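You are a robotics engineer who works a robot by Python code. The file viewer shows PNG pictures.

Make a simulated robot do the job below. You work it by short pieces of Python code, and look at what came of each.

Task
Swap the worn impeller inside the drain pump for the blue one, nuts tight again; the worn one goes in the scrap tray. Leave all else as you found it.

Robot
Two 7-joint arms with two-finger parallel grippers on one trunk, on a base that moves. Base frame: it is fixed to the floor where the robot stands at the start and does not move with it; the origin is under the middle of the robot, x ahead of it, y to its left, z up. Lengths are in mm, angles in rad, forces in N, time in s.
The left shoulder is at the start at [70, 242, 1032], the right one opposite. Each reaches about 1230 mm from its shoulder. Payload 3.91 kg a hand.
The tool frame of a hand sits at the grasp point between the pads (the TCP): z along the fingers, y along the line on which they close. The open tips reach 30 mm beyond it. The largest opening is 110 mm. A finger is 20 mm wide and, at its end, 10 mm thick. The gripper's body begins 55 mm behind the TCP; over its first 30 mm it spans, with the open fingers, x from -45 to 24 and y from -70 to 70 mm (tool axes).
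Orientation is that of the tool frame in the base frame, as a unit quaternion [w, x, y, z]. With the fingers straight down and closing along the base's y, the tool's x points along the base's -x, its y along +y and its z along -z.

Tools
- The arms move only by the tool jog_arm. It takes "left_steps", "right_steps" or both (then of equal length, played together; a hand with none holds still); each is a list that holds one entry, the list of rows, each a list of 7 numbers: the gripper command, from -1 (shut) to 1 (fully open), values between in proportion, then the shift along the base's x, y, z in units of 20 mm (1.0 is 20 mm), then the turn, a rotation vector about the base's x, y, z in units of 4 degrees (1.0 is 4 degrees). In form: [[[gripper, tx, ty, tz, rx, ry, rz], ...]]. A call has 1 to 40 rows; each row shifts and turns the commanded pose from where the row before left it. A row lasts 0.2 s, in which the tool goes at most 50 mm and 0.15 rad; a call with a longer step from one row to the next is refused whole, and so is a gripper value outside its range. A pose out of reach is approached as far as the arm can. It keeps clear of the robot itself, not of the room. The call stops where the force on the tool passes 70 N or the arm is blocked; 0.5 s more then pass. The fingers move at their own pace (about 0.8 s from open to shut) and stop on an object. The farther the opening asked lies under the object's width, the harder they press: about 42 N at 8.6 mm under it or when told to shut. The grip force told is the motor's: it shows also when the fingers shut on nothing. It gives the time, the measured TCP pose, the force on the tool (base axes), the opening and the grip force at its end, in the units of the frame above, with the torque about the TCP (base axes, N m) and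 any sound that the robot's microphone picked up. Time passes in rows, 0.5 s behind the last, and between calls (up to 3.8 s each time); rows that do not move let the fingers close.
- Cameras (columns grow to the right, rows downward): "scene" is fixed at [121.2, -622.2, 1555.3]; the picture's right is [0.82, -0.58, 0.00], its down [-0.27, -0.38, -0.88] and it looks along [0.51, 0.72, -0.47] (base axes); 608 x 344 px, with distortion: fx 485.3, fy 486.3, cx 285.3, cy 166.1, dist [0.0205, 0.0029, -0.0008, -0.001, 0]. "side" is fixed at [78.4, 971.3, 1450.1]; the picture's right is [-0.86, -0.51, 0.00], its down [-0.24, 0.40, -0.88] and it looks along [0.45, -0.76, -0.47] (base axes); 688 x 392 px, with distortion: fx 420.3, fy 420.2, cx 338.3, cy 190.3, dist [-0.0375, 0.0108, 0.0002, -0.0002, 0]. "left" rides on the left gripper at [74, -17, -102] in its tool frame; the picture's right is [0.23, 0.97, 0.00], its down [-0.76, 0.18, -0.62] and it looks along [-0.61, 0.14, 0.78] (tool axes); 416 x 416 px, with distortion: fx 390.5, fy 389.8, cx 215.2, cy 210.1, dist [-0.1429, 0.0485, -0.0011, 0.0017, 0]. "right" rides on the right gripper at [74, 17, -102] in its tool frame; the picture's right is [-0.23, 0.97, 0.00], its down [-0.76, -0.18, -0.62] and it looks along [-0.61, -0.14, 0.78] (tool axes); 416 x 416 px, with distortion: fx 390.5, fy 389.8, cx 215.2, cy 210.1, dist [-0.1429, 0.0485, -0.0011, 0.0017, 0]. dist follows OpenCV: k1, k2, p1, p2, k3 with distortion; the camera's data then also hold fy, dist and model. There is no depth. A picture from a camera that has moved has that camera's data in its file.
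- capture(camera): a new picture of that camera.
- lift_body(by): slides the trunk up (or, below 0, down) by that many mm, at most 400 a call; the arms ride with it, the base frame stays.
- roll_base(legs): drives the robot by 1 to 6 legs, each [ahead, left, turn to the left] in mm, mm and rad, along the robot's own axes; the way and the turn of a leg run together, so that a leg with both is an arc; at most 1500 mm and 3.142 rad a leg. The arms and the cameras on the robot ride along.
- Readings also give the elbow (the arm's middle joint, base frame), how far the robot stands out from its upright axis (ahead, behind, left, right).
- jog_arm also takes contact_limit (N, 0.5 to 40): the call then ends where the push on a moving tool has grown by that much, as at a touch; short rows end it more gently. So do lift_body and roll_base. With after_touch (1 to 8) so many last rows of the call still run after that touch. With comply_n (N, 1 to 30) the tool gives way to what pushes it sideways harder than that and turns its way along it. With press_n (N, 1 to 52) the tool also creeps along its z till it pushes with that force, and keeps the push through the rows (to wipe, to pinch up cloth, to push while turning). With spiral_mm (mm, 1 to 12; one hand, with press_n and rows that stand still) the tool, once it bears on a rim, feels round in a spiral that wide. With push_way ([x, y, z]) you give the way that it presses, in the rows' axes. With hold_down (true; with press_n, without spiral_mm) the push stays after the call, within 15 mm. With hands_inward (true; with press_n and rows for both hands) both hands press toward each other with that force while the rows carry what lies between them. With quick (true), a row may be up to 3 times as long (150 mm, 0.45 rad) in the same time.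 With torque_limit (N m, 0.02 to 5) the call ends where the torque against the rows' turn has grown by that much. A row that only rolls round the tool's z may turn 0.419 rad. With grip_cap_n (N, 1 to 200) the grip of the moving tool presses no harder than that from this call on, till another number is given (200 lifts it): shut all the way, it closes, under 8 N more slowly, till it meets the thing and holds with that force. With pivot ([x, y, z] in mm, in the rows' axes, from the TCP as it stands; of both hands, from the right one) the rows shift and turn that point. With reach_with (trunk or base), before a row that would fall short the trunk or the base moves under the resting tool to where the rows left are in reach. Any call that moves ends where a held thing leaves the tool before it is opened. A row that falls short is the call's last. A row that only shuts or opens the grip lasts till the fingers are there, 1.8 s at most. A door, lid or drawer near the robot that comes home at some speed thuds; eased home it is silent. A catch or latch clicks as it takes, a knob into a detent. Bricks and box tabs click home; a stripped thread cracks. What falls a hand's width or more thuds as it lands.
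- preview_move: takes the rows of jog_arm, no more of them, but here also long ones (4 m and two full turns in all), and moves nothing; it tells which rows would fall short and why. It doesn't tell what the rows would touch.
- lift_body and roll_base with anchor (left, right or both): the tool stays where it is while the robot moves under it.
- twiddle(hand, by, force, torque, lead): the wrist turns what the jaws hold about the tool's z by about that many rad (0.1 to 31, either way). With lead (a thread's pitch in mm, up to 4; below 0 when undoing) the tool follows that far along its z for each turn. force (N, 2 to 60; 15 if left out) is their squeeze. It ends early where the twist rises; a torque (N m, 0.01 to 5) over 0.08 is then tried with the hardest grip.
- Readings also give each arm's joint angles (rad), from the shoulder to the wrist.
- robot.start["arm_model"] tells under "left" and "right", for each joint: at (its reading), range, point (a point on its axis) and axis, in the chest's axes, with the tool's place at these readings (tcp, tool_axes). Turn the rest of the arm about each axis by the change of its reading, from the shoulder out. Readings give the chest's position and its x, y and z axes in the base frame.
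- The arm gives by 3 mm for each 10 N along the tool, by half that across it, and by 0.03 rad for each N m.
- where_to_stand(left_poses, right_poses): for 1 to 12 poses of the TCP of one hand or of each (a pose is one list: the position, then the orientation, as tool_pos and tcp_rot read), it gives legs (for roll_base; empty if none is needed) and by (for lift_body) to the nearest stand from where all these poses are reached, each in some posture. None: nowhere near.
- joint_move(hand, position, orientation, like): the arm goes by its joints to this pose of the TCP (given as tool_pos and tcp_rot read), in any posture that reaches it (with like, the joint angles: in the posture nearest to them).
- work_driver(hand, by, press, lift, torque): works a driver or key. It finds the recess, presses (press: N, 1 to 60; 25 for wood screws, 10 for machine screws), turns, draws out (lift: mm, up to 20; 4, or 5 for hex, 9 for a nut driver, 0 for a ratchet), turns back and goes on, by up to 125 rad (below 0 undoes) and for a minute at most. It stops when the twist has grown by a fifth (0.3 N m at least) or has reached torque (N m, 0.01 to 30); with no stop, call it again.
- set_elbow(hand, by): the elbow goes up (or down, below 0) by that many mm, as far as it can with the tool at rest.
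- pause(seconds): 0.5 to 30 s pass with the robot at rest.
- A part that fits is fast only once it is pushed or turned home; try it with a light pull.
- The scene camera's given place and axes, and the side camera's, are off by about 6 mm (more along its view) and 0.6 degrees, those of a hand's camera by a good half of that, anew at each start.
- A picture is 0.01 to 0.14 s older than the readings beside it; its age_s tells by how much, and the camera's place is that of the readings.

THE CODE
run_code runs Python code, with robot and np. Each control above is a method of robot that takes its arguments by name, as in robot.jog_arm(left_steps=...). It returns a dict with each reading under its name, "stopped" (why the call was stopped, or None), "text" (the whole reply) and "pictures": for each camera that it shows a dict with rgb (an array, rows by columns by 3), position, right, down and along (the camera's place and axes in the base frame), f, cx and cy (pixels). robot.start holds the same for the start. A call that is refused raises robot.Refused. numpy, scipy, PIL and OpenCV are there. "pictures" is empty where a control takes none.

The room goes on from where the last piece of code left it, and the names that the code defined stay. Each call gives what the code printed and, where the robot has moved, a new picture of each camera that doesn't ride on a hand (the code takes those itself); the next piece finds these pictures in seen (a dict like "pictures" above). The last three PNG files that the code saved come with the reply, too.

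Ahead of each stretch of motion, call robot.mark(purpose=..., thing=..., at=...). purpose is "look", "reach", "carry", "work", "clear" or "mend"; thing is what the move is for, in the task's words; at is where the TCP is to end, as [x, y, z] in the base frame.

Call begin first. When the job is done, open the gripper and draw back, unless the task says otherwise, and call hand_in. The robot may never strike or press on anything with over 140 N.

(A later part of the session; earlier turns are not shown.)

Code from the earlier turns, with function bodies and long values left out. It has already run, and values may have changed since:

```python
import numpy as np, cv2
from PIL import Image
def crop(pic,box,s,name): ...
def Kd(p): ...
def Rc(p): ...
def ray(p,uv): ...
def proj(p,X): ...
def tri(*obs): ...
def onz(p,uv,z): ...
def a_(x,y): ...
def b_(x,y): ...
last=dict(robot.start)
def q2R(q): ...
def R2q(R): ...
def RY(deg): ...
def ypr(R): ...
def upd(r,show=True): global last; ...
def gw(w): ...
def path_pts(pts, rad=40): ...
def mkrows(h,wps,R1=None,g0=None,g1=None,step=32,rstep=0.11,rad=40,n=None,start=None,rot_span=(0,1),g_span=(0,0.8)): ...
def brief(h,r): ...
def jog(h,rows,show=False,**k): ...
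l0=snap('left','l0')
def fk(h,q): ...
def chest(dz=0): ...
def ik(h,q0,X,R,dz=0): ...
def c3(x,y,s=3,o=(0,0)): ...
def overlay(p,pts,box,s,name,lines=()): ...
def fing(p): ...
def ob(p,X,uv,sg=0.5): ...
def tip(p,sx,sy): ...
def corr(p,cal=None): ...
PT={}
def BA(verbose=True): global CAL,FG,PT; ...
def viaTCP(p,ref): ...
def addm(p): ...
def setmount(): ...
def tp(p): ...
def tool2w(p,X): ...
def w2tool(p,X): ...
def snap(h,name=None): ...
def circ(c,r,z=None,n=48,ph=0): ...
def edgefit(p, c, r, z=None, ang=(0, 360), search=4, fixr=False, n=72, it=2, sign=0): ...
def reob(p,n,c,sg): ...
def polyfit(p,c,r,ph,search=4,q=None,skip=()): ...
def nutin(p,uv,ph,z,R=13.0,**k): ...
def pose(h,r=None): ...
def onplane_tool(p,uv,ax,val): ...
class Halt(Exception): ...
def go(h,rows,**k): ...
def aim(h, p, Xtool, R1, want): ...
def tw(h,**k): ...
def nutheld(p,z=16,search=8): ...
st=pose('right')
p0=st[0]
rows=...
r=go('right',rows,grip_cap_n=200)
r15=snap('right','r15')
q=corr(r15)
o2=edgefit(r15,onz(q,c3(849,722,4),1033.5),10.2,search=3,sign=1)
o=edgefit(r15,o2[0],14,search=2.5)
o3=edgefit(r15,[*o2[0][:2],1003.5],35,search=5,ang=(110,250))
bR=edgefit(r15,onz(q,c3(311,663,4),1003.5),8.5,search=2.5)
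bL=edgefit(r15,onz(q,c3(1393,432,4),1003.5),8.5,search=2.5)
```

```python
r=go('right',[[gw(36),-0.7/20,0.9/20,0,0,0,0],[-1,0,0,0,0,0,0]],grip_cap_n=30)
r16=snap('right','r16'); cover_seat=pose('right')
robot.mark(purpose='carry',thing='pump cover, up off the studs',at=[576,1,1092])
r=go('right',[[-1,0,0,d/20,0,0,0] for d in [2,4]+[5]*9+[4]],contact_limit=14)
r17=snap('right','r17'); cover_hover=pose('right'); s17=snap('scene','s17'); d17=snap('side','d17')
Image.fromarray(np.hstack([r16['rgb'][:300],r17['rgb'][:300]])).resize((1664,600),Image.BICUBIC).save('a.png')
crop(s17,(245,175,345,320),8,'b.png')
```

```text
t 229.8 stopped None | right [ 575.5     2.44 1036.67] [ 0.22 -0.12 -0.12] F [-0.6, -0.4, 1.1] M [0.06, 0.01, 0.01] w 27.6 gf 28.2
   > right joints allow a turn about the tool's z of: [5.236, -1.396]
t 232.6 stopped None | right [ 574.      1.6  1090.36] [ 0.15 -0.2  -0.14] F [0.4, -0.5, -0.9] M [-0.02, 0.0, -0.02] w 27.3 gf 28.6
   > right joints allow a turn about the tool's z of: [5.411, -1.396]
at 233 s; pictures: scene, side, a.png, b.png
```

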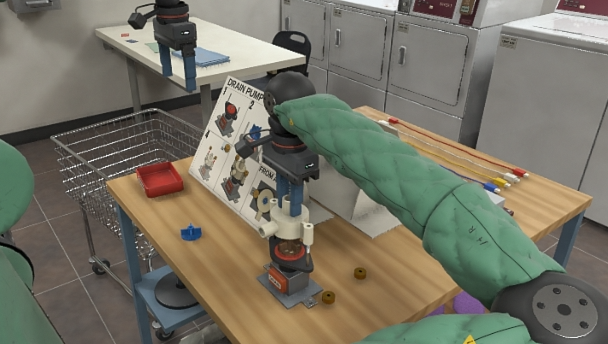

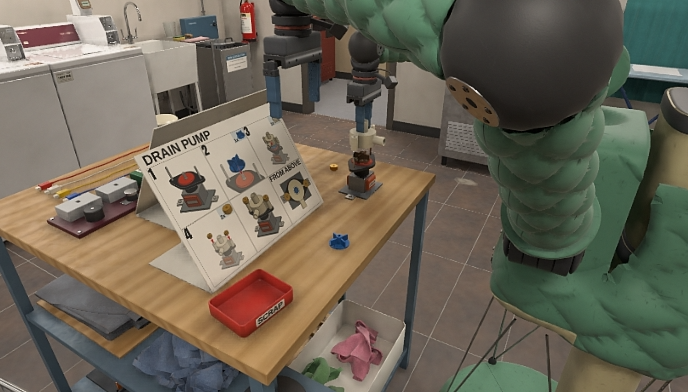

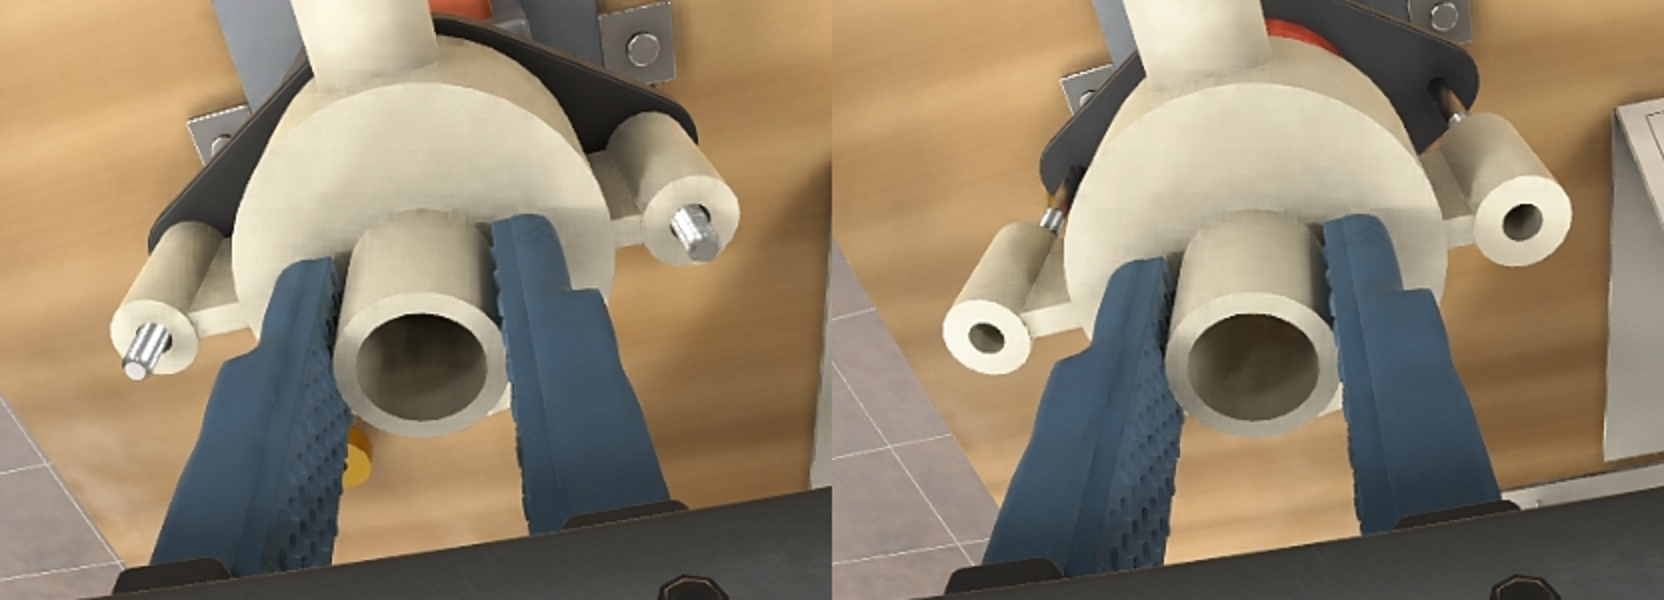

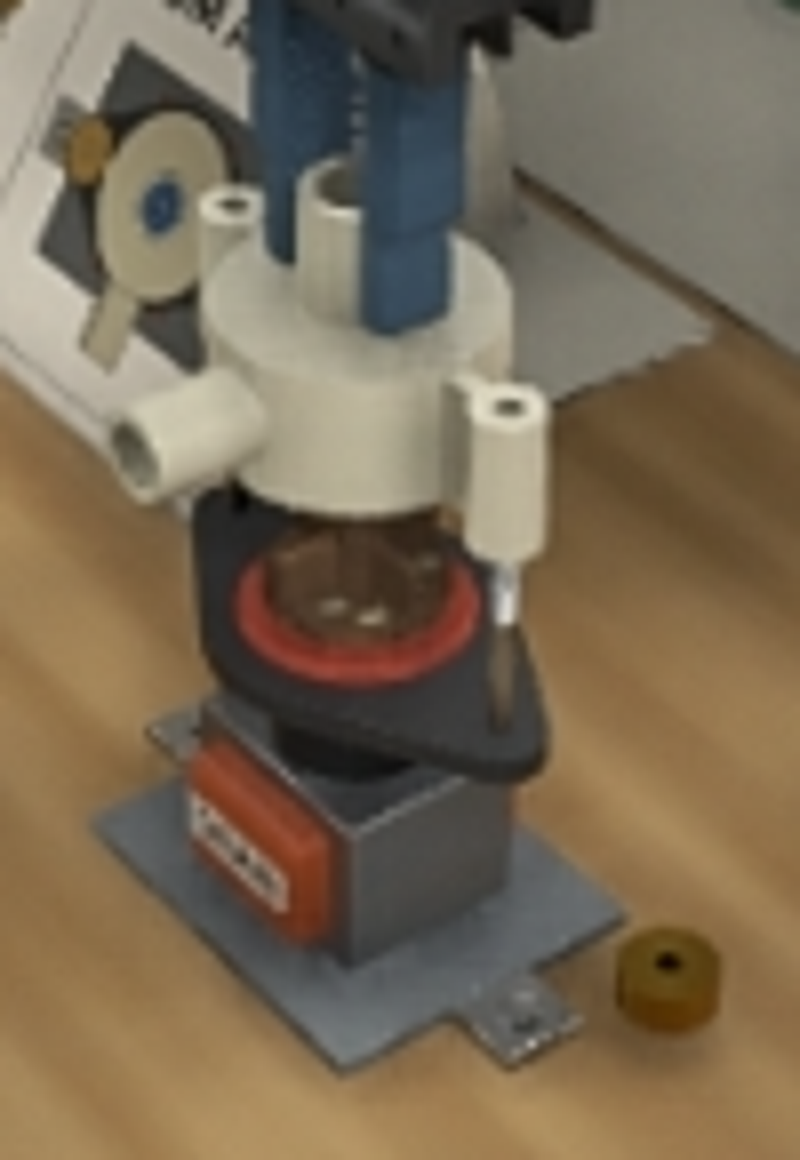

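```python
robot.mark(purpose='carry',thing='pump cover, held aside',at=[760,-140,1105])
st=cover_hover; p0=st[0]
rows_cover=mkrows('right',[p0+[0,0,16],(760,-140,1106)],st[1],-1,-1,rad=14,step=24,start=st)
r=go('right',rows_cover)
r18=snap('right','r18'); s18=snap('scene','s18'); d18=snap('side','d18')
print('shift of cover in the fingers',cv2.phaseCorrelate(*[np.float32(cv2.cvtColor(p['rgb'][140:225,160:260],cv2.COLOR_RGB2GRAY)) for p in (r17,r18)]))
def avg(cam,n=8):
    p=snap(cam); p['rgb']=np.mean([snap(cam)['rgb'] for _ in range(n)],axis=0).round().astype(np.uint8); return p
s18=avg('scene'); d18=avg('side')
def gam(p,g=0.65): return {**p,'rgb':(255*(p['rgb']/255.)**g).astype(np.uint8)}
A=overlay(corr(gam(s18)),[],(260,215,320,280),13,None); B=overlay(corr(gam(d18)),[],(333,130,393,195),13,None)
Image.fromarray(np.hstack([A,B])).save('a.png')
A=overlay(corr(gam(s18)),[],(172,215,212,250),18,None); B=overlay(corr(gam(d18)),[],(320,222,360,257),18,None)
Image.fromarray(np.hstack([A,B])).save('b.png')
```

```text
t 235.6 stopped None | right [ 761.55 -139.52 1108.23] [ 0.1  -0.12 -0.12] F [0.1, 0.0, -0.9] M [0.01, 0.01, 0.0] w 27.3 gf 28.5
   > right joints allow a turn about the tool's z of: [5.236, -0.873]
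shift of cover in the fingers ((0.0560112700143236, 0.014895284655658259), 0.8764225928518508)
at 236 s; pictures: scene, side, a.png, b.png
```

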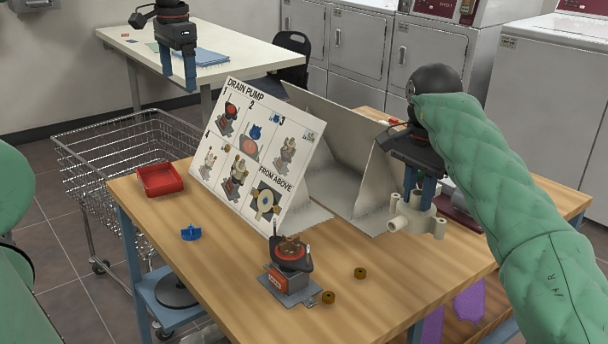

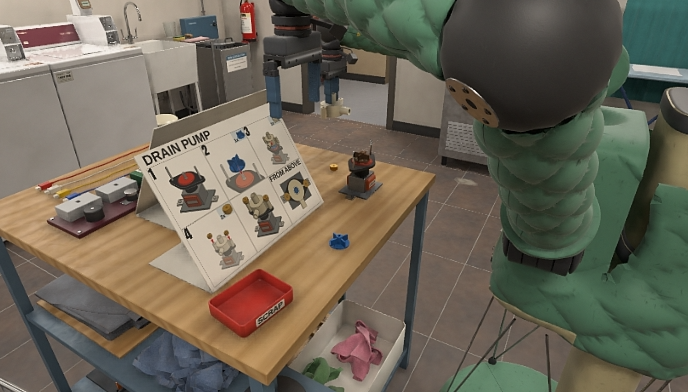

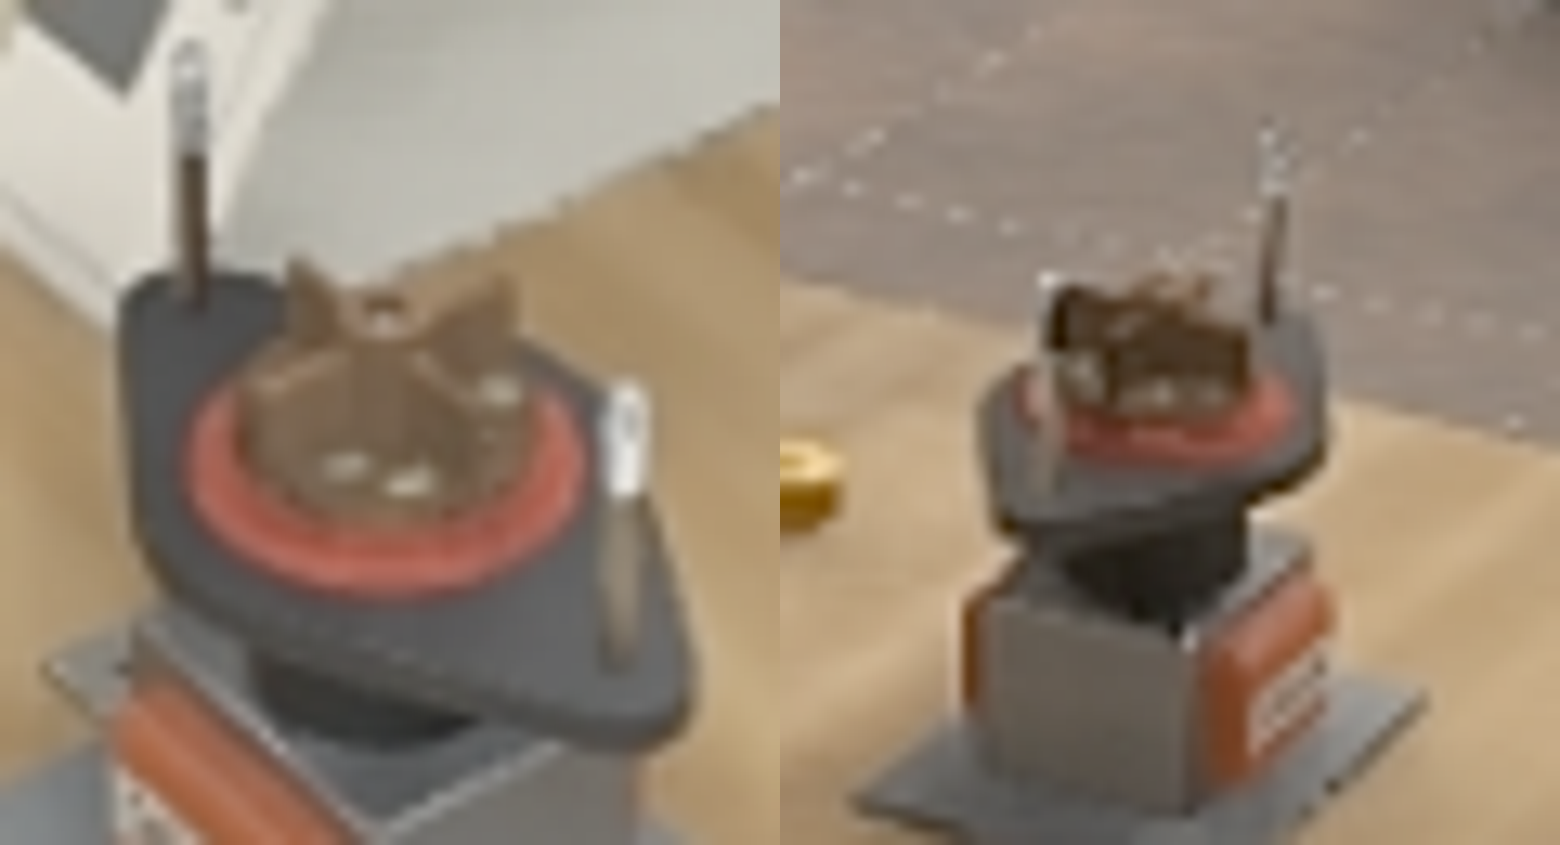

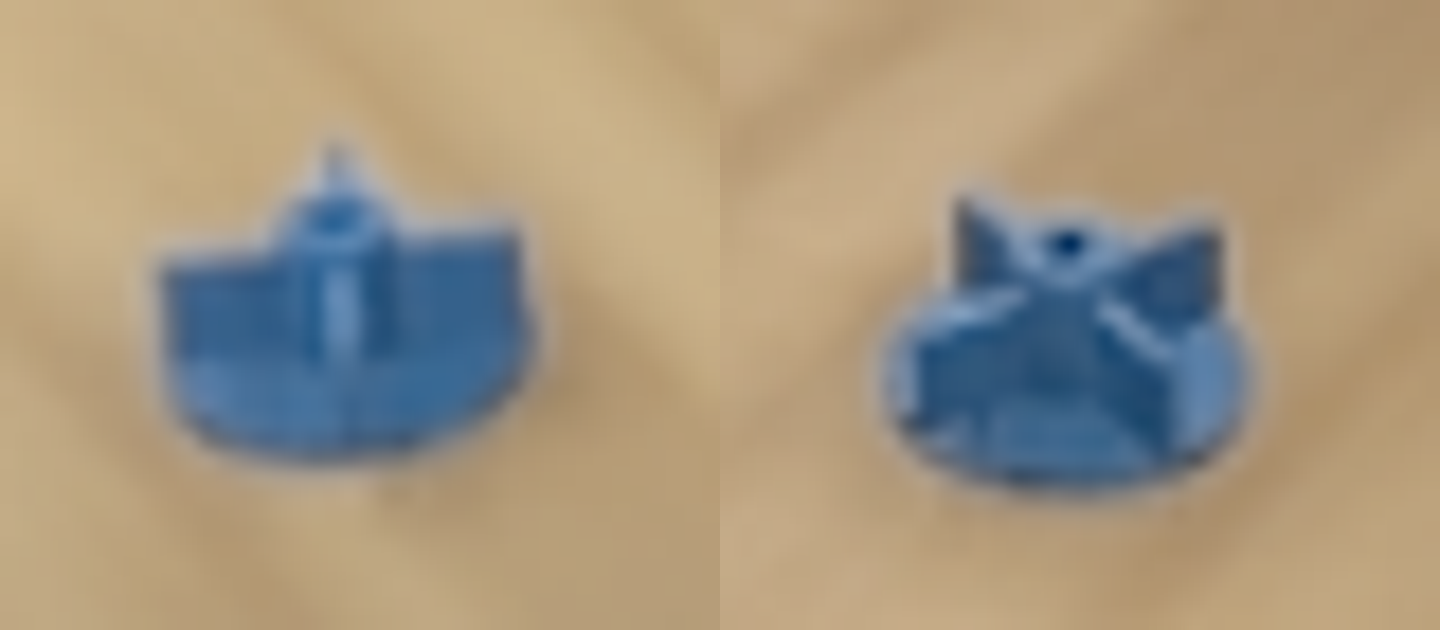

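```python
qs,qd=corr(s18),corr(d18)
fs=lambda x,y:c3(x,y,13,(260,215)); fd=lambda x,y:c3(x-780,y,13,(333,130))
print('hub',tri((qs,fs(384,312)),(qd,fd(1160,292))))
for uv in [(297,258),(515,263),(252,393),(460,400)]:
    X=onz(qs,fs(*uv),989); print(X,np.degrees(np.arctan2(X[1]-1,X[0]-575.8)),np.hypot(X[1]-1,X[0]-575.8))
fs=lambda x,y:c3(x,y,18,(172,215)); fd=lambda x,y:c3(x-720,y,18,(320,222))
B0=tri((qs,fs(335,222)),(qd,fd(1070,245)))[0]; print('blue',B0)
for q_,uv in [(qs,fs(162,265)),(qs,fs(520,228)),(qs,fs(335,140)),(qd,fd(962,195)),(qd,fd(1220,222))]:
    X=onz(q_,uv,901); print(X,np.degrees(np.arctan2(X[1]-B0[1],X[0]-B0[0])),np.hypot(*(X-B0)[:2]))
q0=np.array(last['left_joint angles']); c,C=chest()
for X in [(570,20,1200),(570,5,1150)]:
 for yaw in (8,-37):
  for seed in ([1.9,.6,1.55,2.1,1.2,1.6,1.6],[1.9,.6,-1.55,2.1,1.9,-1.6,1.6],[2.4,.6,-1.9,2.1,2.1,-1.6,1.6]):
    q,e,el=ik('left',np.array(seed),np.array(X),RY(yaw)); print(X,yaw,q,round(e,1),el.round())
    if e<1 and yaw==8 and seed[2]<0:
        for t in np.linspace(0,1,7):
            p,M,pts=fk('left',q0+t*(q-q0)); print('     ',(C@p+c).round(),M[:,2],(C@pts[3]+c).round())
```

```text
hub (array([575. ,   0.9, 996.3]), [0.2, 0.2])
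[578.39  27.81 989.  ] 84.48483744243458 26.938228495640054
[604.66   7.72 989.  ] 13.103310002755451 29.62712061498782
[553.62   4.15 989.  ] 171.90894787982273 22.404657606000935
[577.6  -14.84 989.  ] -83.51803808271143 15.938403873309456
blue [489. 272. 904.]
[468.5  280.16 901.  ] 158.29245057213774 22.06643832643279
[509.65 261.15 901.  ] -27.720450723203975 23.331680567949306
[498.97 293.21 901.  ] 64.83535797926137 23.439456236787557
[509.1  265.35 901.  ] -18.30787112704231 21.175784703697563
[477.04 253.64 901.  ] -123.08815981219901 21.909154959048102
(570, 20, 1200) 8 [ 2.81 -0.4   2.57  1.74  0.76  1.7   2.66] 277.1 [ 264.   51. 1504.]
(570, 20, 1200) 8 [ 2.07  0.56 -1.44  1.94  2.12 -1.77  1.6 ] 0.0 [ 487.  499. 1270.]
      [ 524.  357. 1254.] [ 0.01  0.   -1.  ] [ 111.  639. 1404.]
      [ 488.  493. 1233.] [ 0.11 -0.25 -0.96] [  31.  732. 1266.]
      [ 499.  532. 1168.] [ 0.13 -0.48 -0.87] [  55.  779. 1113.]
      [ 556.  469. 1127.] [ 0.04 -0.61 -0.79] [ 169.  776. 1014.]
      [ 606.  329. 1139.] [-0.09 -0.58 -0.81] [ 323.  722. 1012.]
      [ 608.  162. 1177.] [-0.13 -0.36 -0.92] [ 446.  627. 1110.]
      [ 570.   20. 1200.] [ 0.01  0.   -1.  ] [ 487.  499. 1270.]
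(570, 20, 1200) 8 [ 2.35  0.55 -1.76  1.94  2.27 -1.57  1.46] 0.0 [ 417.  496. 1367.]
      [ 524.  357. 1254.] [ 0.01  0.   -1.  ] [ 111.  639. 1404.]
      [ 486.  497. 1232.] [ 0.13 -0.29 -0.95] [  21.  733. 1262.]
      [ 505.  526. 1166.] [ 0.15 -0.55 -0.82] [  50.  780. 1107.]
      [ 567.  443. 1135.] [ 0.04 -0.69 -0.73] [ 176.  775. 1022.]
      [ 608.  286. 1157.] [-0.11 -0.63 -0.76] [ 329.  719. 1052.]
      [ 598.  124. 1189.] [-0.15 -0.39 -0.91] [ 427.  622. 1187.]
      [ 570.   20. 1200.] [ 0.01  0.   -1.  ] [ 417.  496. 1367.]
(570, 20, 1200) -37 [ 2.81 -0.4   2.57  1.74  0.76  1.7   1.87] 277.1 [ 264.   51. 1504.]
(570, 20, 1200) -37 [ 1.97  0.54 -1.32  1.94  2.08 -1.86  0.87] 0.0 [ 510.  491. 1232.]
(570, 20, 1200) -37 [ 2.24  0.56 -1.63  1.94  2.2  -1.65  0.73] 0.0 [ 447.  501. 1328.]
(570, 5, 1150) 8 [ 2.78 -0.4   2.57  1.84  0.81  1.62  2.57] 297.8 [ 281.   51. 1496.]
(570, 5, 1150) 8 [ 2.03  0.55 -1.47  1.98  2.07 -1.71  1.64] 0.0 [ 501.  493. 1251.]
      [ 524.  357. 1254.] [ 0.01  0.   -1.  ] [ 111.  639. 1404.]
      [ 490.  492. 1225.] [ 0.11 -0.25 -0.96] [  33.  733. 1265.]
      [ 504.  526. 1153.] [ 0.12 -0.47 -0.87] [  57.  780. 1111.]
      [ 561.  456. 1106.] [ 0.03 -0.6  -0.8 ] [ 172.  775. 1009.]
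      [ 609.  311. 1110.] [-0.09 -0.57 -0.82] [ 326.  720. 1002.]
      [ 608.  142. 1139.] [-0.13 -0.36 -0.93] [ 453.  622. 1095.]
      [ 570.    5. 1150.] [ 0.01  0.   -1.  ] [ 501.  493. 1251.]
(570, 5, 1150) 8 [ 2.31  0.53 -1.79  1.98  2.22 -1.5   1.5 ] 0.0 [ 434.  487. 1355.]
      [ 524.  357. 1254.] [ 0.01  0.   -1.  ] [ 111.  639. 1404.]
      [ 490.  495. 1224.] [ 0.13 -0.29 -0.95] [  23.  734. 1260.]
      [ 510.  519. 1152.] [ 0.15 -0.55 -0.82] [  54.  780. 1105.]
      [ 572.  427. 1116.] [ 0.04 -0.68 -0.73] [ 181.  774. 1017.]
      [ 610.  265. 1131.] [-0.11 -0.63 -0.77] [ 336.  716. 1044.]
      [ 596.  102. 1152.] [-0.15 -0.39 -0.91] [ 438.  616. 1175.]
      [ 570.    5. 1150.] [ 0.01  0.   -1.  ] [ 434.  487. 1355.]
(570, 5, 1150) -37 [ 2.78 -0.4   2.57  1.84  0.81  1.62  1.79] 297.8 [ 281.   51. 1496.]
(570, 5, 1150) -37 [ 1.94  0.53 -1.36  1.98  2.03 -1.79  0.89] 0.0 [ 520.  487. 1214.]
(570, 5, 1150) -37 [ 2.2   0.55 -1.66  1.98  2.16 -1.58  0.77] 0.0 [ 462.  493. 1315.]
at 236 s; pictures: none, as the robot has not moved
```

```python
robot.mark(purpose='reach',thing='worn impeller',at=[576,1,1005])
q,e,el=ik('left',np.array([2.25,.53,-1.75,1.98,2.2,-1.5,1.4]),np.array([574,1,1125]),RY(0)); print(q,e,el)
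r=upd(robot.joint_move(hand='left',position=[574,1,1125],orientation=R2q(RY(0)),like=q.tolist()))
l2=snap('left','l2'); print(tp(l2)[0],ypr(tp(l2)[1]))
overlay(corr(l2),[(576.7,-54.8,1014.5),(574.9,51,1014.5),(575.8,1,996)],(0,0,416,310),4,'a.png',fing(l2))
overlay(corr(l0),[],(0,0,416,310),4,'b.png',fing(l0))
```

```text
[ 2.25  0.53 -1.76  2.    2.16 -1.49  1.39] 0.00015353894066658753 [ 453.11  486.55 1332.27]
Traceback (most recent call last):
  File "code30", line 4, in <module>
    r=upd(robot.joint_move(hand='left',position=[574,1,1125],orientation=R2q(RY(0)),like=q.tolist()))
          ~~~~~~~~~~~~~~~~^^^^^^^^^^^^^^^^^^^^^^^^^^^^^^^^^^^^^^^^^^^^^^^^^^^^^^^^^^^^^^^^^^^^^^^^^^
Refused: it found no way there; nothing moved
at 236 s; pictures: scene, side
```

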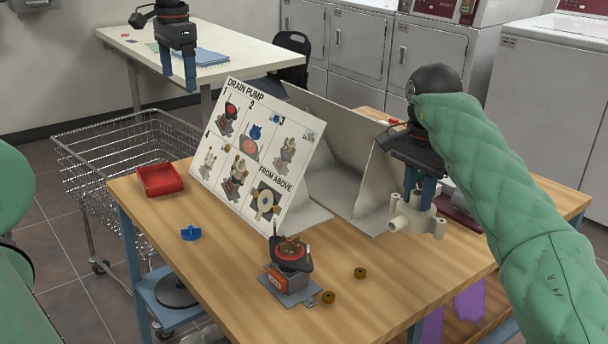

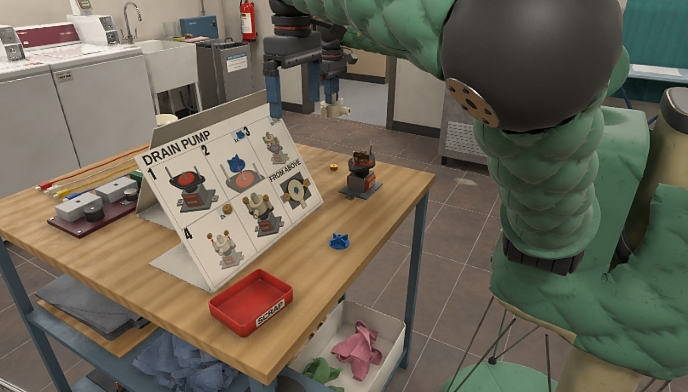

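```python
def dev(q0,q):
    c,C=chest(); Ps=np.array([C@fk('left',q0+t*(q-q0))[0]+c for t in np.linspace(0,1,21)]); a,b=Ps[0],Ps[-1]
    t=np.clip((Ps-a)@(b-a)/((b-a)@(b-a)),0,1); return round(np.linalg.norm(Ps-a-np.outer(t,b-a),axis=1).max()),round(min(a[2],b[2])-Ps[:,2].min()),round(Ps[:,0].max())
for X in [(574,1,1125),(574,1,1160),(560,60,1130),(540,150,1130)]:
  for yaw in (0,-45,-90):
    for seed in ([1.7,.55,-1.1,2.0,1.9,-1.95,1.6],[2.0,.55,-1.45,2.0,2.05,-1.7,1.5],[2.4,.6,-1.9,2.1,2.2,-1.4,1.3]):
        sd=np.array(seed); sd[6]+=np.radians(yaw)
        q,e,el=ik('left',sd,np.array(X),RY(yaw)); print(X,yaw,q,round(e,1),el.round(),dev(q0,q))
print(robot.preview_move(left_steps=[[[1,(574-533)/20,(1-357)/20,(1125-1249)/20,0,0,0],[1,0,0,-6,0,0,0]]])['text'])
print(robot.where_to_stand(left_poses=[[574,1,1125]+R2q(RY(0)),[576,1,1003]+R2q(RY(0))])['text'])
```

```text
(574, 1, 1125) 0 [ 1.7   0.47 -1.14  2.    1.9  -1.96  1.62] 0.0 [ 561.  460. 1115.] (216, 59, 621)
(574, 1, 1125) 0 [ 1.99  0.54 -1.47  2.    2.03 -1.7   1.51] 0.0 [ 510.  491. 1234.] (203, 37, 618)
(574, 1, 1125) 0 [ 2.36  0.51 -1.9   2.    2.24 -1.4   1.32] 0.0 [ 423.  474. 1376.] (191, 17, 612)
(574, 1, 1125) -45 [ 1.7   0.47 -1.14  2.    1.9  -1.96  0.83] 0.0 [ 561.  460. 1115.] (216, 59, 621)
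(574, 1, 1125) -45 [ 1.99  0.54 -1.47  2.    2.03 -1.7   0.72] 0.0 [ 510.  491. 1234.] (203, 37, 618)
(574, 1, 1125) -45 [ 2.36  0.51 -1.9   2.    2.24 -1.4   0.54] 0.0 [ 423.  474. 1376.] (191, 17, 612)
(574, 1, 1125) -90 [ 1.7   0.47 -1.14  2.    1.9  -1.96  0.05] 0.0 [ 561.  460. 1115.] (216, 59, 621)
(574, 1, 1125) -90 [ 1.99  0.54 -1.47  2.    2.03 -1.7  -0.06] 0.0 [ 510.  491. 1234.] (203, 37, 618)
(574, 1, 1125) -90 [ 2.36  0.51 -1.9   2.    2.24 -1.4  -0.25] 0.0 [ 423.  474. 1376.] (191, 17, 612)
(574, 1, 1160) 0 [ 1.74  0.46 -1.12  1.96  1.94 -1.99  1.62] 0.0 [ 560.  453. 1136.] (211, 74, 623)
(574, 1, 1160) 0 [ 2.02  0.53 -1.45  1.96  2.07 -1.74  1.49] 0.0 [ 504.  487. 1250.] (200, 55, 620)
(574, 1, 1160) 0 [ 2.39  0.5  -1.87  1.96  2.27 -1.45  1.3 ] 0.0 [ 413.  474. 1386.] (190, 38, 614)
(574, 1, 1160) -45 [ 1.74  0.46 -1.12  1.96  1.94 -1.99  0.83] 0.0 [ 560.  453. 1136.] (211, 74, 623)
(574, 1, 1160) -45 [ 2.02  0.53 -1.45  1.96  2.07 -1.74  0.71] 0.0 [ 504.  487. 1250.] (200, 55, 620)
(574, 1, 1160) -45 [ 2.39  0.5  -1.87  1.96  2.27 -1.45  0.51] 0.0 [ 413.  474. 1386.] (190, 38, 614)
(574, 1, 1160) -90 [ 1.74  0.46 -1.12  1.96  1.94 -1.99  0.05] 0.0 [ 560.  453. 1136.] (211, 74, 623)
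(574, 1, 1160) -90 [ 2.02  0.53 -1.45  1.96  2.07 -1.74 -0.08] 0.0 [ 504.  487. 1250.] (200, 55, 620)
(574, 1, 1160) -90 [ 2.39  0.5  -1.87  1.96  2.27 -1.45 -0.27] 0.0 [ 413.  474. 1386.] (190, 38, 614)
(560, 60, 1130) 0 [ 1.69  0.58 -1.1   2.07  1.94 -1.98  1.59] 0.0 [ 535.  513. 1109.] (207, 53, 593)
(560, 60, 1130) 0 [ 2.    0.66 -1.45  2.07  2.05 -1.73  1.47] 0.0 [ 479.  545. 1225.] (198, 37, 591)
(560, 60, 1130) 0 [ 2.39  0.62 -1.91  2.07  2.23 -1.44  1.29] 0.0 [ 392.  530. 1364.] (190, 22, 590)
(560, 60, 1130) -45 [ 1.69  0.58 -1.1   2.07  1.94 -1.98  0.81] 0.0 [ 535.  513. 1109.] (207, 53, 593)
(560, 60, 1130) -45 [ 2.    0.66 -1.45  2.07  2.05 -1.73  0.69] 0.0 [ 479.  545. 1225.] (198, 37, 591)
(560, 60, 1130) -45 [ 2.39  0.62 -1.91  2.07  2.23 -1.44  0.5 ] 0.0 [ 392.  530. 1364.] (190, 22, 590)
(560, 60, 1130) -90 [ 1.69  0.58 -1.1   2.07  1.94 -1.98  0.02] 0.0 [ 535.  513. 1109.] (207, 53, 593)
(560, 60, 1130) -90 [ 2.    0.66 -1.45  2.07  2.05 -1.73 -0.1 ] 0.0 [ 479.  545. 1225.] (198, 37, 591)
(560, 60, 1130) -90 [ 2.39  0.62 -1.91  2.07  2.23 -1.44 -0.28] 0.0 [ 392.  530. 1364.] (190, 22, 590)
(540, 150, 1130) 0 [ 1.67  0.76 -1.05  2.16  1.99 -2.01  1.51] 0.0 [ 480.  593. 1095.] (200, 42, 555)
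(540, 150, 1130) 0 [ 2.    0.84 -1.43  2.16  2.07 -1.78  1.39] 0.0 [ 422.  622. 1200.] (198, 33, 555)
(540, 150, 1130) 0 [ 2.43  0.81 -1.94  2.16  2.2  -1.51  1.22] 0.0 [ 341.  609. 1330.] (196, 26, 558)
(540, 150, 1130) -45 [ 1.67  0.76 -1.05  2.16  1.99 -2.01  0.73] 0.0 [ 480.  593. 1095.] (200, 42, 555)
(540, 150, 1130) -45 [ 2.    0.84 -1.43  2.16  2.07 -1.78  0.61] 0.0 [ 422.  622. 1200.] (198, 33, 555)
(540, 150, 1130) -45 [ 2.43  0.81 -1.94  2.16  2.2  -1.51  0.44] 0.0 [ 341.  609. 1330.] (196, 26, 558)
(540, 150, 1130) -90 [ 1.67  0.76 -1.05  2.16  1.99 -2.01 -0.06] 0.0 [ 480.  593. 1095.] (200, 42, 555)
(540, 150, 1130) -90 [ 2.    0.84 -1.43  2.16  2.07 -1.78 -0.18] 0.0 [ 422.  622. 1200.] (198, 33, 555)
(540, 150, 1130) -90 [ 2.43  0.81 -1.94  2.16  2.2  -1.51 -0.35] 0.0 [ 341.  609. 1330.] (196, 26, 558)
left hand would fall short: row 1, 2 (row 1: joint 2 at its end (1 is at the shoulder); short by 20.0 mm and 0.0 rad; another posture of the arm reaches the last pose; with reach_with the robot looks for a place from which the rows are in reach)
legs: []
by: 0.0
at 236 s; pictures: scene, side
```

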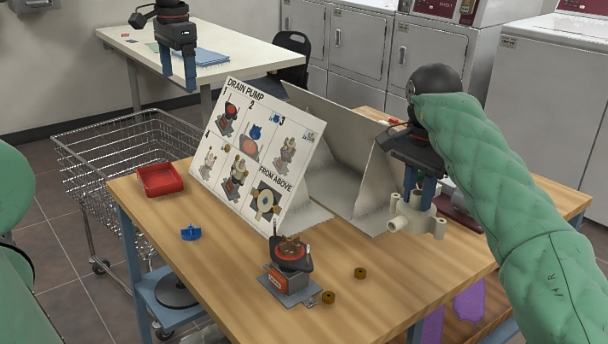

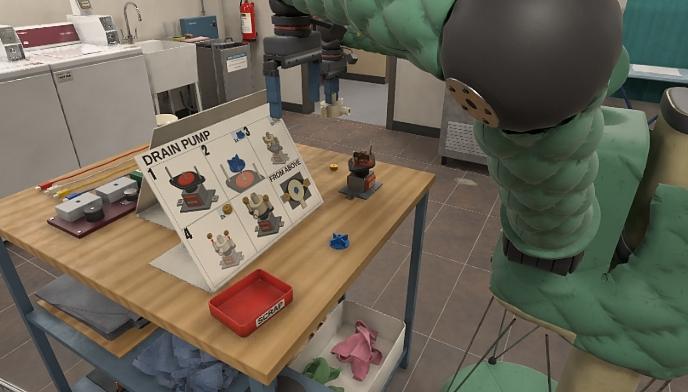

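```python
done=False
for X in [(574,1,1125),(560,25,1125),(550,60,1130)]:
    for seed in ([2.5,.5,-2.05,2.0,2.3,-1.3,1.3],[2.38,.5,-1.9,2.0,2.2,-1.4,1.3]):
        q,e,el=ik('left',np.array(seed),np.array(X),RY(0)); print(X,q,dev(q0,q))
        try:
            r=upd(robot.joint_move(hand='left',position=list(X),orientation=R2q(RY(0)),like=q.tolist())); done=True; break
        except robot.Refused as ex: print(ex)
    if done: break
if done:
    l2=snap('left','l2'); print(tp(l2)[0],ypr(tp(l2)[1]))
    overlay(corr(l2),[(576.7,-54.8,1014.5),(574.9,51,1014.5),(575.8,1,996)],(0,0,416,310),4,'a.png',fing(l2))
    overlay(corr(l0),[],(0,0,416,310),4,'b.png',fing(l0))
```

```text
(574, 1, 1125) [ 2.47  0.47 -2.02  2.    2.32 -1.32  1.25] (187, 13, 610)
it found no way there; nothing moved
(574, 1, 1125) [ 2.37  0.5  -1.9   2.    2.24 -1.4   1.32] (190, 17, 612)
it found no way there; nothing moved
(560, 25, 1125) [ 2.5   0.51 -2.03  2.05  2.31 -1.32  1.25] (185, 11, 596)
it found no way there; nothing moved
(560, 25, 1125) [ 2.38  0.55 -1.9   2.05  2.24 -1.41  1.32] (187, 16, 597)
it found no way there; nothing moved
(550, 60, 1130) [ 2.52  0.58 -2.05  2.09  2.31 -1.35  1.23] (184, 16, 582)
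it found no way there; nothing moved
(550, 60, 1130) [ 2.41  0.63 -1.91  2.09  2.24 -1.43  1.3 ] (187, 19, 583)
it found no way there; nothing moved
at 236 s; pictures: scene, side
```

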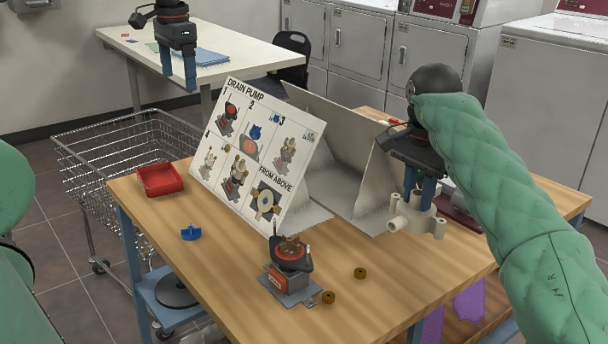

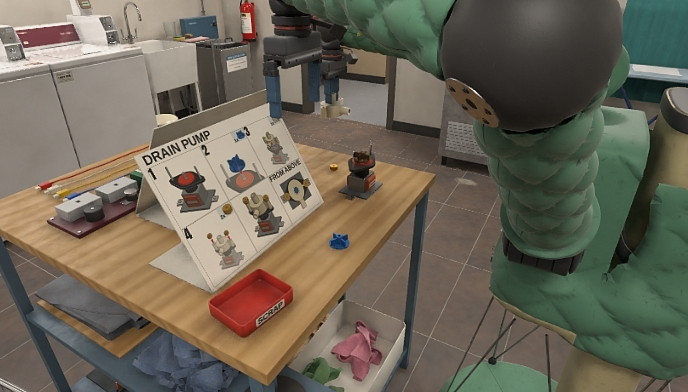

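```python
def chest(dz=0): return np.array(last['chest position'])+(dz if hasattr(dz,'__len__') else [0,0,dz]), np.array(last['chest axes']).T
for sh in ([0,-80,0],[0,-120,0],[-40,-120,0]):
  for h,T in (('left',[(576,1,1125),(576,1,1003),(520,535,930),(489,272,912)]),('right',[(761,-140,1108),(577,-55,1036),(575,51,1036),(612,-82,912),(709,-65,912)])):
    q=np.array(last[h+'_joint angles'])
    for X in T:
        q,e,el=ik(h,q,np.array(X),RY(0),sh); print(sh,h,X,q,round(e,1),el.round())
```

```text
[0, -80, 0] left (576, 1, 1125) [-0.57  2.57  0.99  2.06  2.32 -1.31  1.13] 0.0 [ 343.  432. 1419.]
[0, -80, 0] left (576, 1, 1003) [-0.72  2.57  0.95  2.17  2.13 -1.16  1.25] 0.0 [ 398.  433. 1373.]
[0, -80, 0] left (520, 535, 930) [-0.82  1.46  1.05  2.09  1.62 -1.8   0.43] 0.0 [  64.  704. 1003.]
[0, -80, 0] left (489, 272, 912) [-0.92  1.8   1.04  2.42  1.74 -1.54  1.04] 0.0 [ 203.  683. 1112.]
[0, -80, 0] right (761, -140, 1108) [ 1.86  0.54 -1.47  1.65 -1.29  1.79 -1.99] 0.0 [ 532. -569. 1179.]
[0, -80, 0] right (577, -55, 1036) [ 1.85  0.51 -1.48  2.05 -1.25  1.66 -1.57] 0.0 [ 542. -552. 1172.]
[0, -80, 0] right (575, 51, 1036) [ 1.85  0.3  -1.49  1.93 -1.26  1.63 -1.5 ] 0.0 [ 576. -448. 1185.]
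[0, -80, 0] right (612, -82, 912) [ 1.72  0.56 -1.6   2.07 -1.43  1.55 -1.64] 0.0 [ 543. -578. 1107.]
[0, -80, 0] right (709, -65, 912) [ 1.71  0.49 -1.61  1.84 -1.45  1.56 -1.8 ] 0.0 [ 561. -543. 1103.]
[0, -120, 0] left (576, 1, 1125) [-0.45  2.57  0.82  2.08  2.38 -1.25  1.01] 0.0 [ 297.  395. 1446.]
[0, -120, 0] left (576, 1, 1003) [-0.6   2.57  0.78  2.19  2.2  -1.08  1.13] 0.0 [ 355.  396. 1407.]
[0, -120, 0] left (520, 535, 930) [ 0.08  2.23 -0.44  2.02  2.1  -1.04  0.13] 0.0 [  79.  560. 1356.]
[0, -120, 0] left (489, 272, 912) [-0.17  2.48 -0.09  2.4   2.13 -0.77  0.62] 0.0 [ 178.  457. 1448.]
[0, -120, 0] right (761, -140, 1108) [ 1.87  0.48 -1.48  1.62 -1.29  1.78 -1.96] 0.0 [ 546. -577. 1183.]
[0, -120, 0] right (577, -55, 1036) [ 1.85  0.43 -1.48  2.01 -1.26  1.65 -1.54] 0.0 [ 558. -553. 1177.]
[0, -120, 0] right (575, 51, 1036) [ 1.85  0.23 -1.49  1.87 -1.26  1.62 -1.48] 0.0 [ 584. -448. 1188.]
[0, -120, 0] right (612, -82, 912) [ 1.73  0.48 -1.61  2.03 -1.43  1.54 -1.6 ] 0.0 [ 561. -580. 1111.]
[0, -120, 0] right (709, -65, 912) [ 1.71  0.42 -1.62  1.8  -1.44  1.55 -1.77] 0.0 [ 575. -547. 1106.]
[-40, -120, 0] left (576, 1, 1125) [-0.53  2.57  0.86  2.    2.34 -1.29  0.99] 0.0 [ 288.  394. 1428.]
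[-40, -120, 0] left (576, 1, 1003) [-0.66  2.57  0.81  2.11  2.18 -1.12  1.09] 0.0 [ 338.  395. 1389.]
[-40, -120, 0] left (520, 535, 930) [-0.7   1.51  0.9   1.95  1.6  -1.77  0.34] 0.0 [  47.  665. 1019.]
[-40, -120, 0] left (489, 272, 912) [-0.81  1.8   0.9   2.32  1.73 -1.52  0.91] 0.0 [ 154.  644. 1120.]
[-40, -120, 0] right (761, -140, 1108) [ 1.86  0.44 -1.49  1.51 -1.32  1.79 -2.03] 0.0 [ 514. -560. 1181.]
[-40, -120, 0] right (577, -55, 1036) [ 1.83  0.42 -1.49  1.93 -1.28  1.66 -1.61] 0.0 [ 521. -549. 1170.]
[-40, -120, 0] right (575, 51, 1036) [ 1.84  0.23 -1.5   1.79 -1.29  1.64 -1.56] 0.0 [ 546. -447. 1180.]
[-40, -120, 0] right (612, -82, 912) [ 1.72  0.47 -1.6   1.94 -1.44  1.55 -1.67] 0.0 [ 524. -575. 1106.]
[-40, -120, 0] right (709, -65, 912) [ 1.7   0.4  -1.61  1.7  -1.45  1.56 -1.84] 0.0 [ 540. -536. 1101.]
at 236 s; pictures: none, as the robot has not moved
```

```python
robot.mark(purpose='reach',thing='worn impeller',at=[576,1,1005])
r=upd(robot.roll_base(legs=[[0,-110,0]],anchor='right'))
st=pose('left')
rows=mkrows('left',[(574,1,1185),(574,1,1115)],RY(0),1,gw(64),rad=65,start=st)
print(robot.preview_move(left_steps=[rows+[[0,0,0,-5.6,0,0,0]]])['text'])
```

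```text
time_s: 238.4
left_tool_pos: [532.4, 246.5, 1248.4]
left_tcp_rot: [-0.001, 0.0, 1.0, 0.0]
left_force: [0.1, -0.4, 0.2]
left_moment: [-0.05, -0.01, -0.01]
left_gripper_width: 109.9
left_finger_force: 0.0
left_joint angles: [-0.021, 2.29, 0.496, 2.012, 2.402, -1.592, 0.651]
left_elbow: [110.2, 526.8, 1403.7]
right_tool_pos: [761.5, -138.3, 1106.6]
right_tcp_rot: [0.002, -0.001, 1.0, -0.001]
right_force: [-0.4, 0.2, -1.3]
right_moment: [0.03, 0.01, 0.04]
right_gripper_width: 27.3
right_finger_force: 28.4
right_joint angles: [1.869, 0.497, -1.464, 1.648, -1.295, 1.789, -1.95]
right_elbow: [539.6, -577.0, 1185.9]
trunk travel left (down, up): [-480.0, 460.0]
robot x, y, heading: [-2.3, -108.5, 0.004]
stands out: [818.0, 270.0, 741.0, 549.0]
chest position: [7.8, -107.8, 1033.5]
chest axes: [[1.0, 0.0002, -0.0081], [-0.0002, 1.0, -0.0021], [0.0081, 0.0021, 1.0]]
every row is in reach
at 238 s; pictures: scene, side
```

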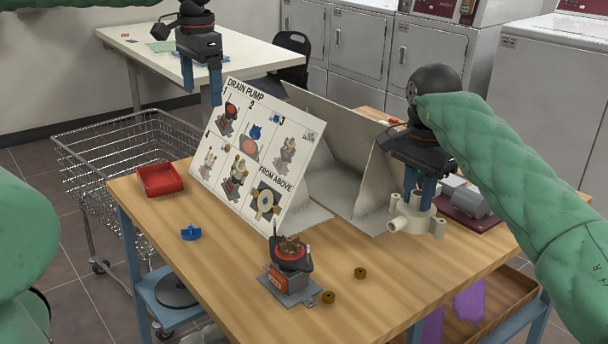

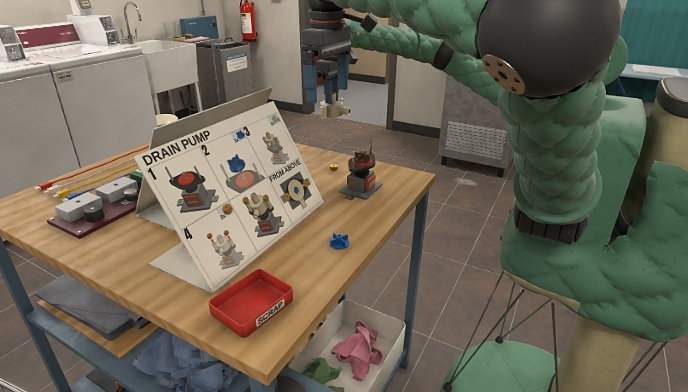

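```python
l1b=snap('left','l1b')
rows=mkrows('left',[(575,1,1150),(575,1,1072)],RY(0),1,gw(64),rad=70,start=st)
r=go('left',rows)
l2=snap('left','l2'); print(tp(l2)[0],ypr(tp(l2)[1]), r['left_joint angles'],r['left_elbow'])
overlay(corr(l2),[(576.7,-54.8,1014.5),(574.9,51,1014.5),(575.8,1,996)],(0,0,416,310),4,'a.png',fing(l2))
overlay(corr(l1b),[],(0,0,416,310),4,'b.png',fing(l1b))
```

```text
t 242.1 stopped None | left [ 573.91   -1.66 1072.08] [-0.19  0.04  0.26] F [0.0, -0.4, -0.3] M [-0.02, -0.02, 0.02] w 65.0 gf 0.0
   > left joints allow a turn about the tool's z of: [4.363, -1.92]
[ 572.42   -1.91 1071.17] [-0.16  0.09  0.29] [-0.677, 2.464, 1.049, 2.147, 2.189, -1.33, 1.208] [362.9, 448.2, 1366.7]
at 242 s; pictures: scene, side, a.png, b.png
```

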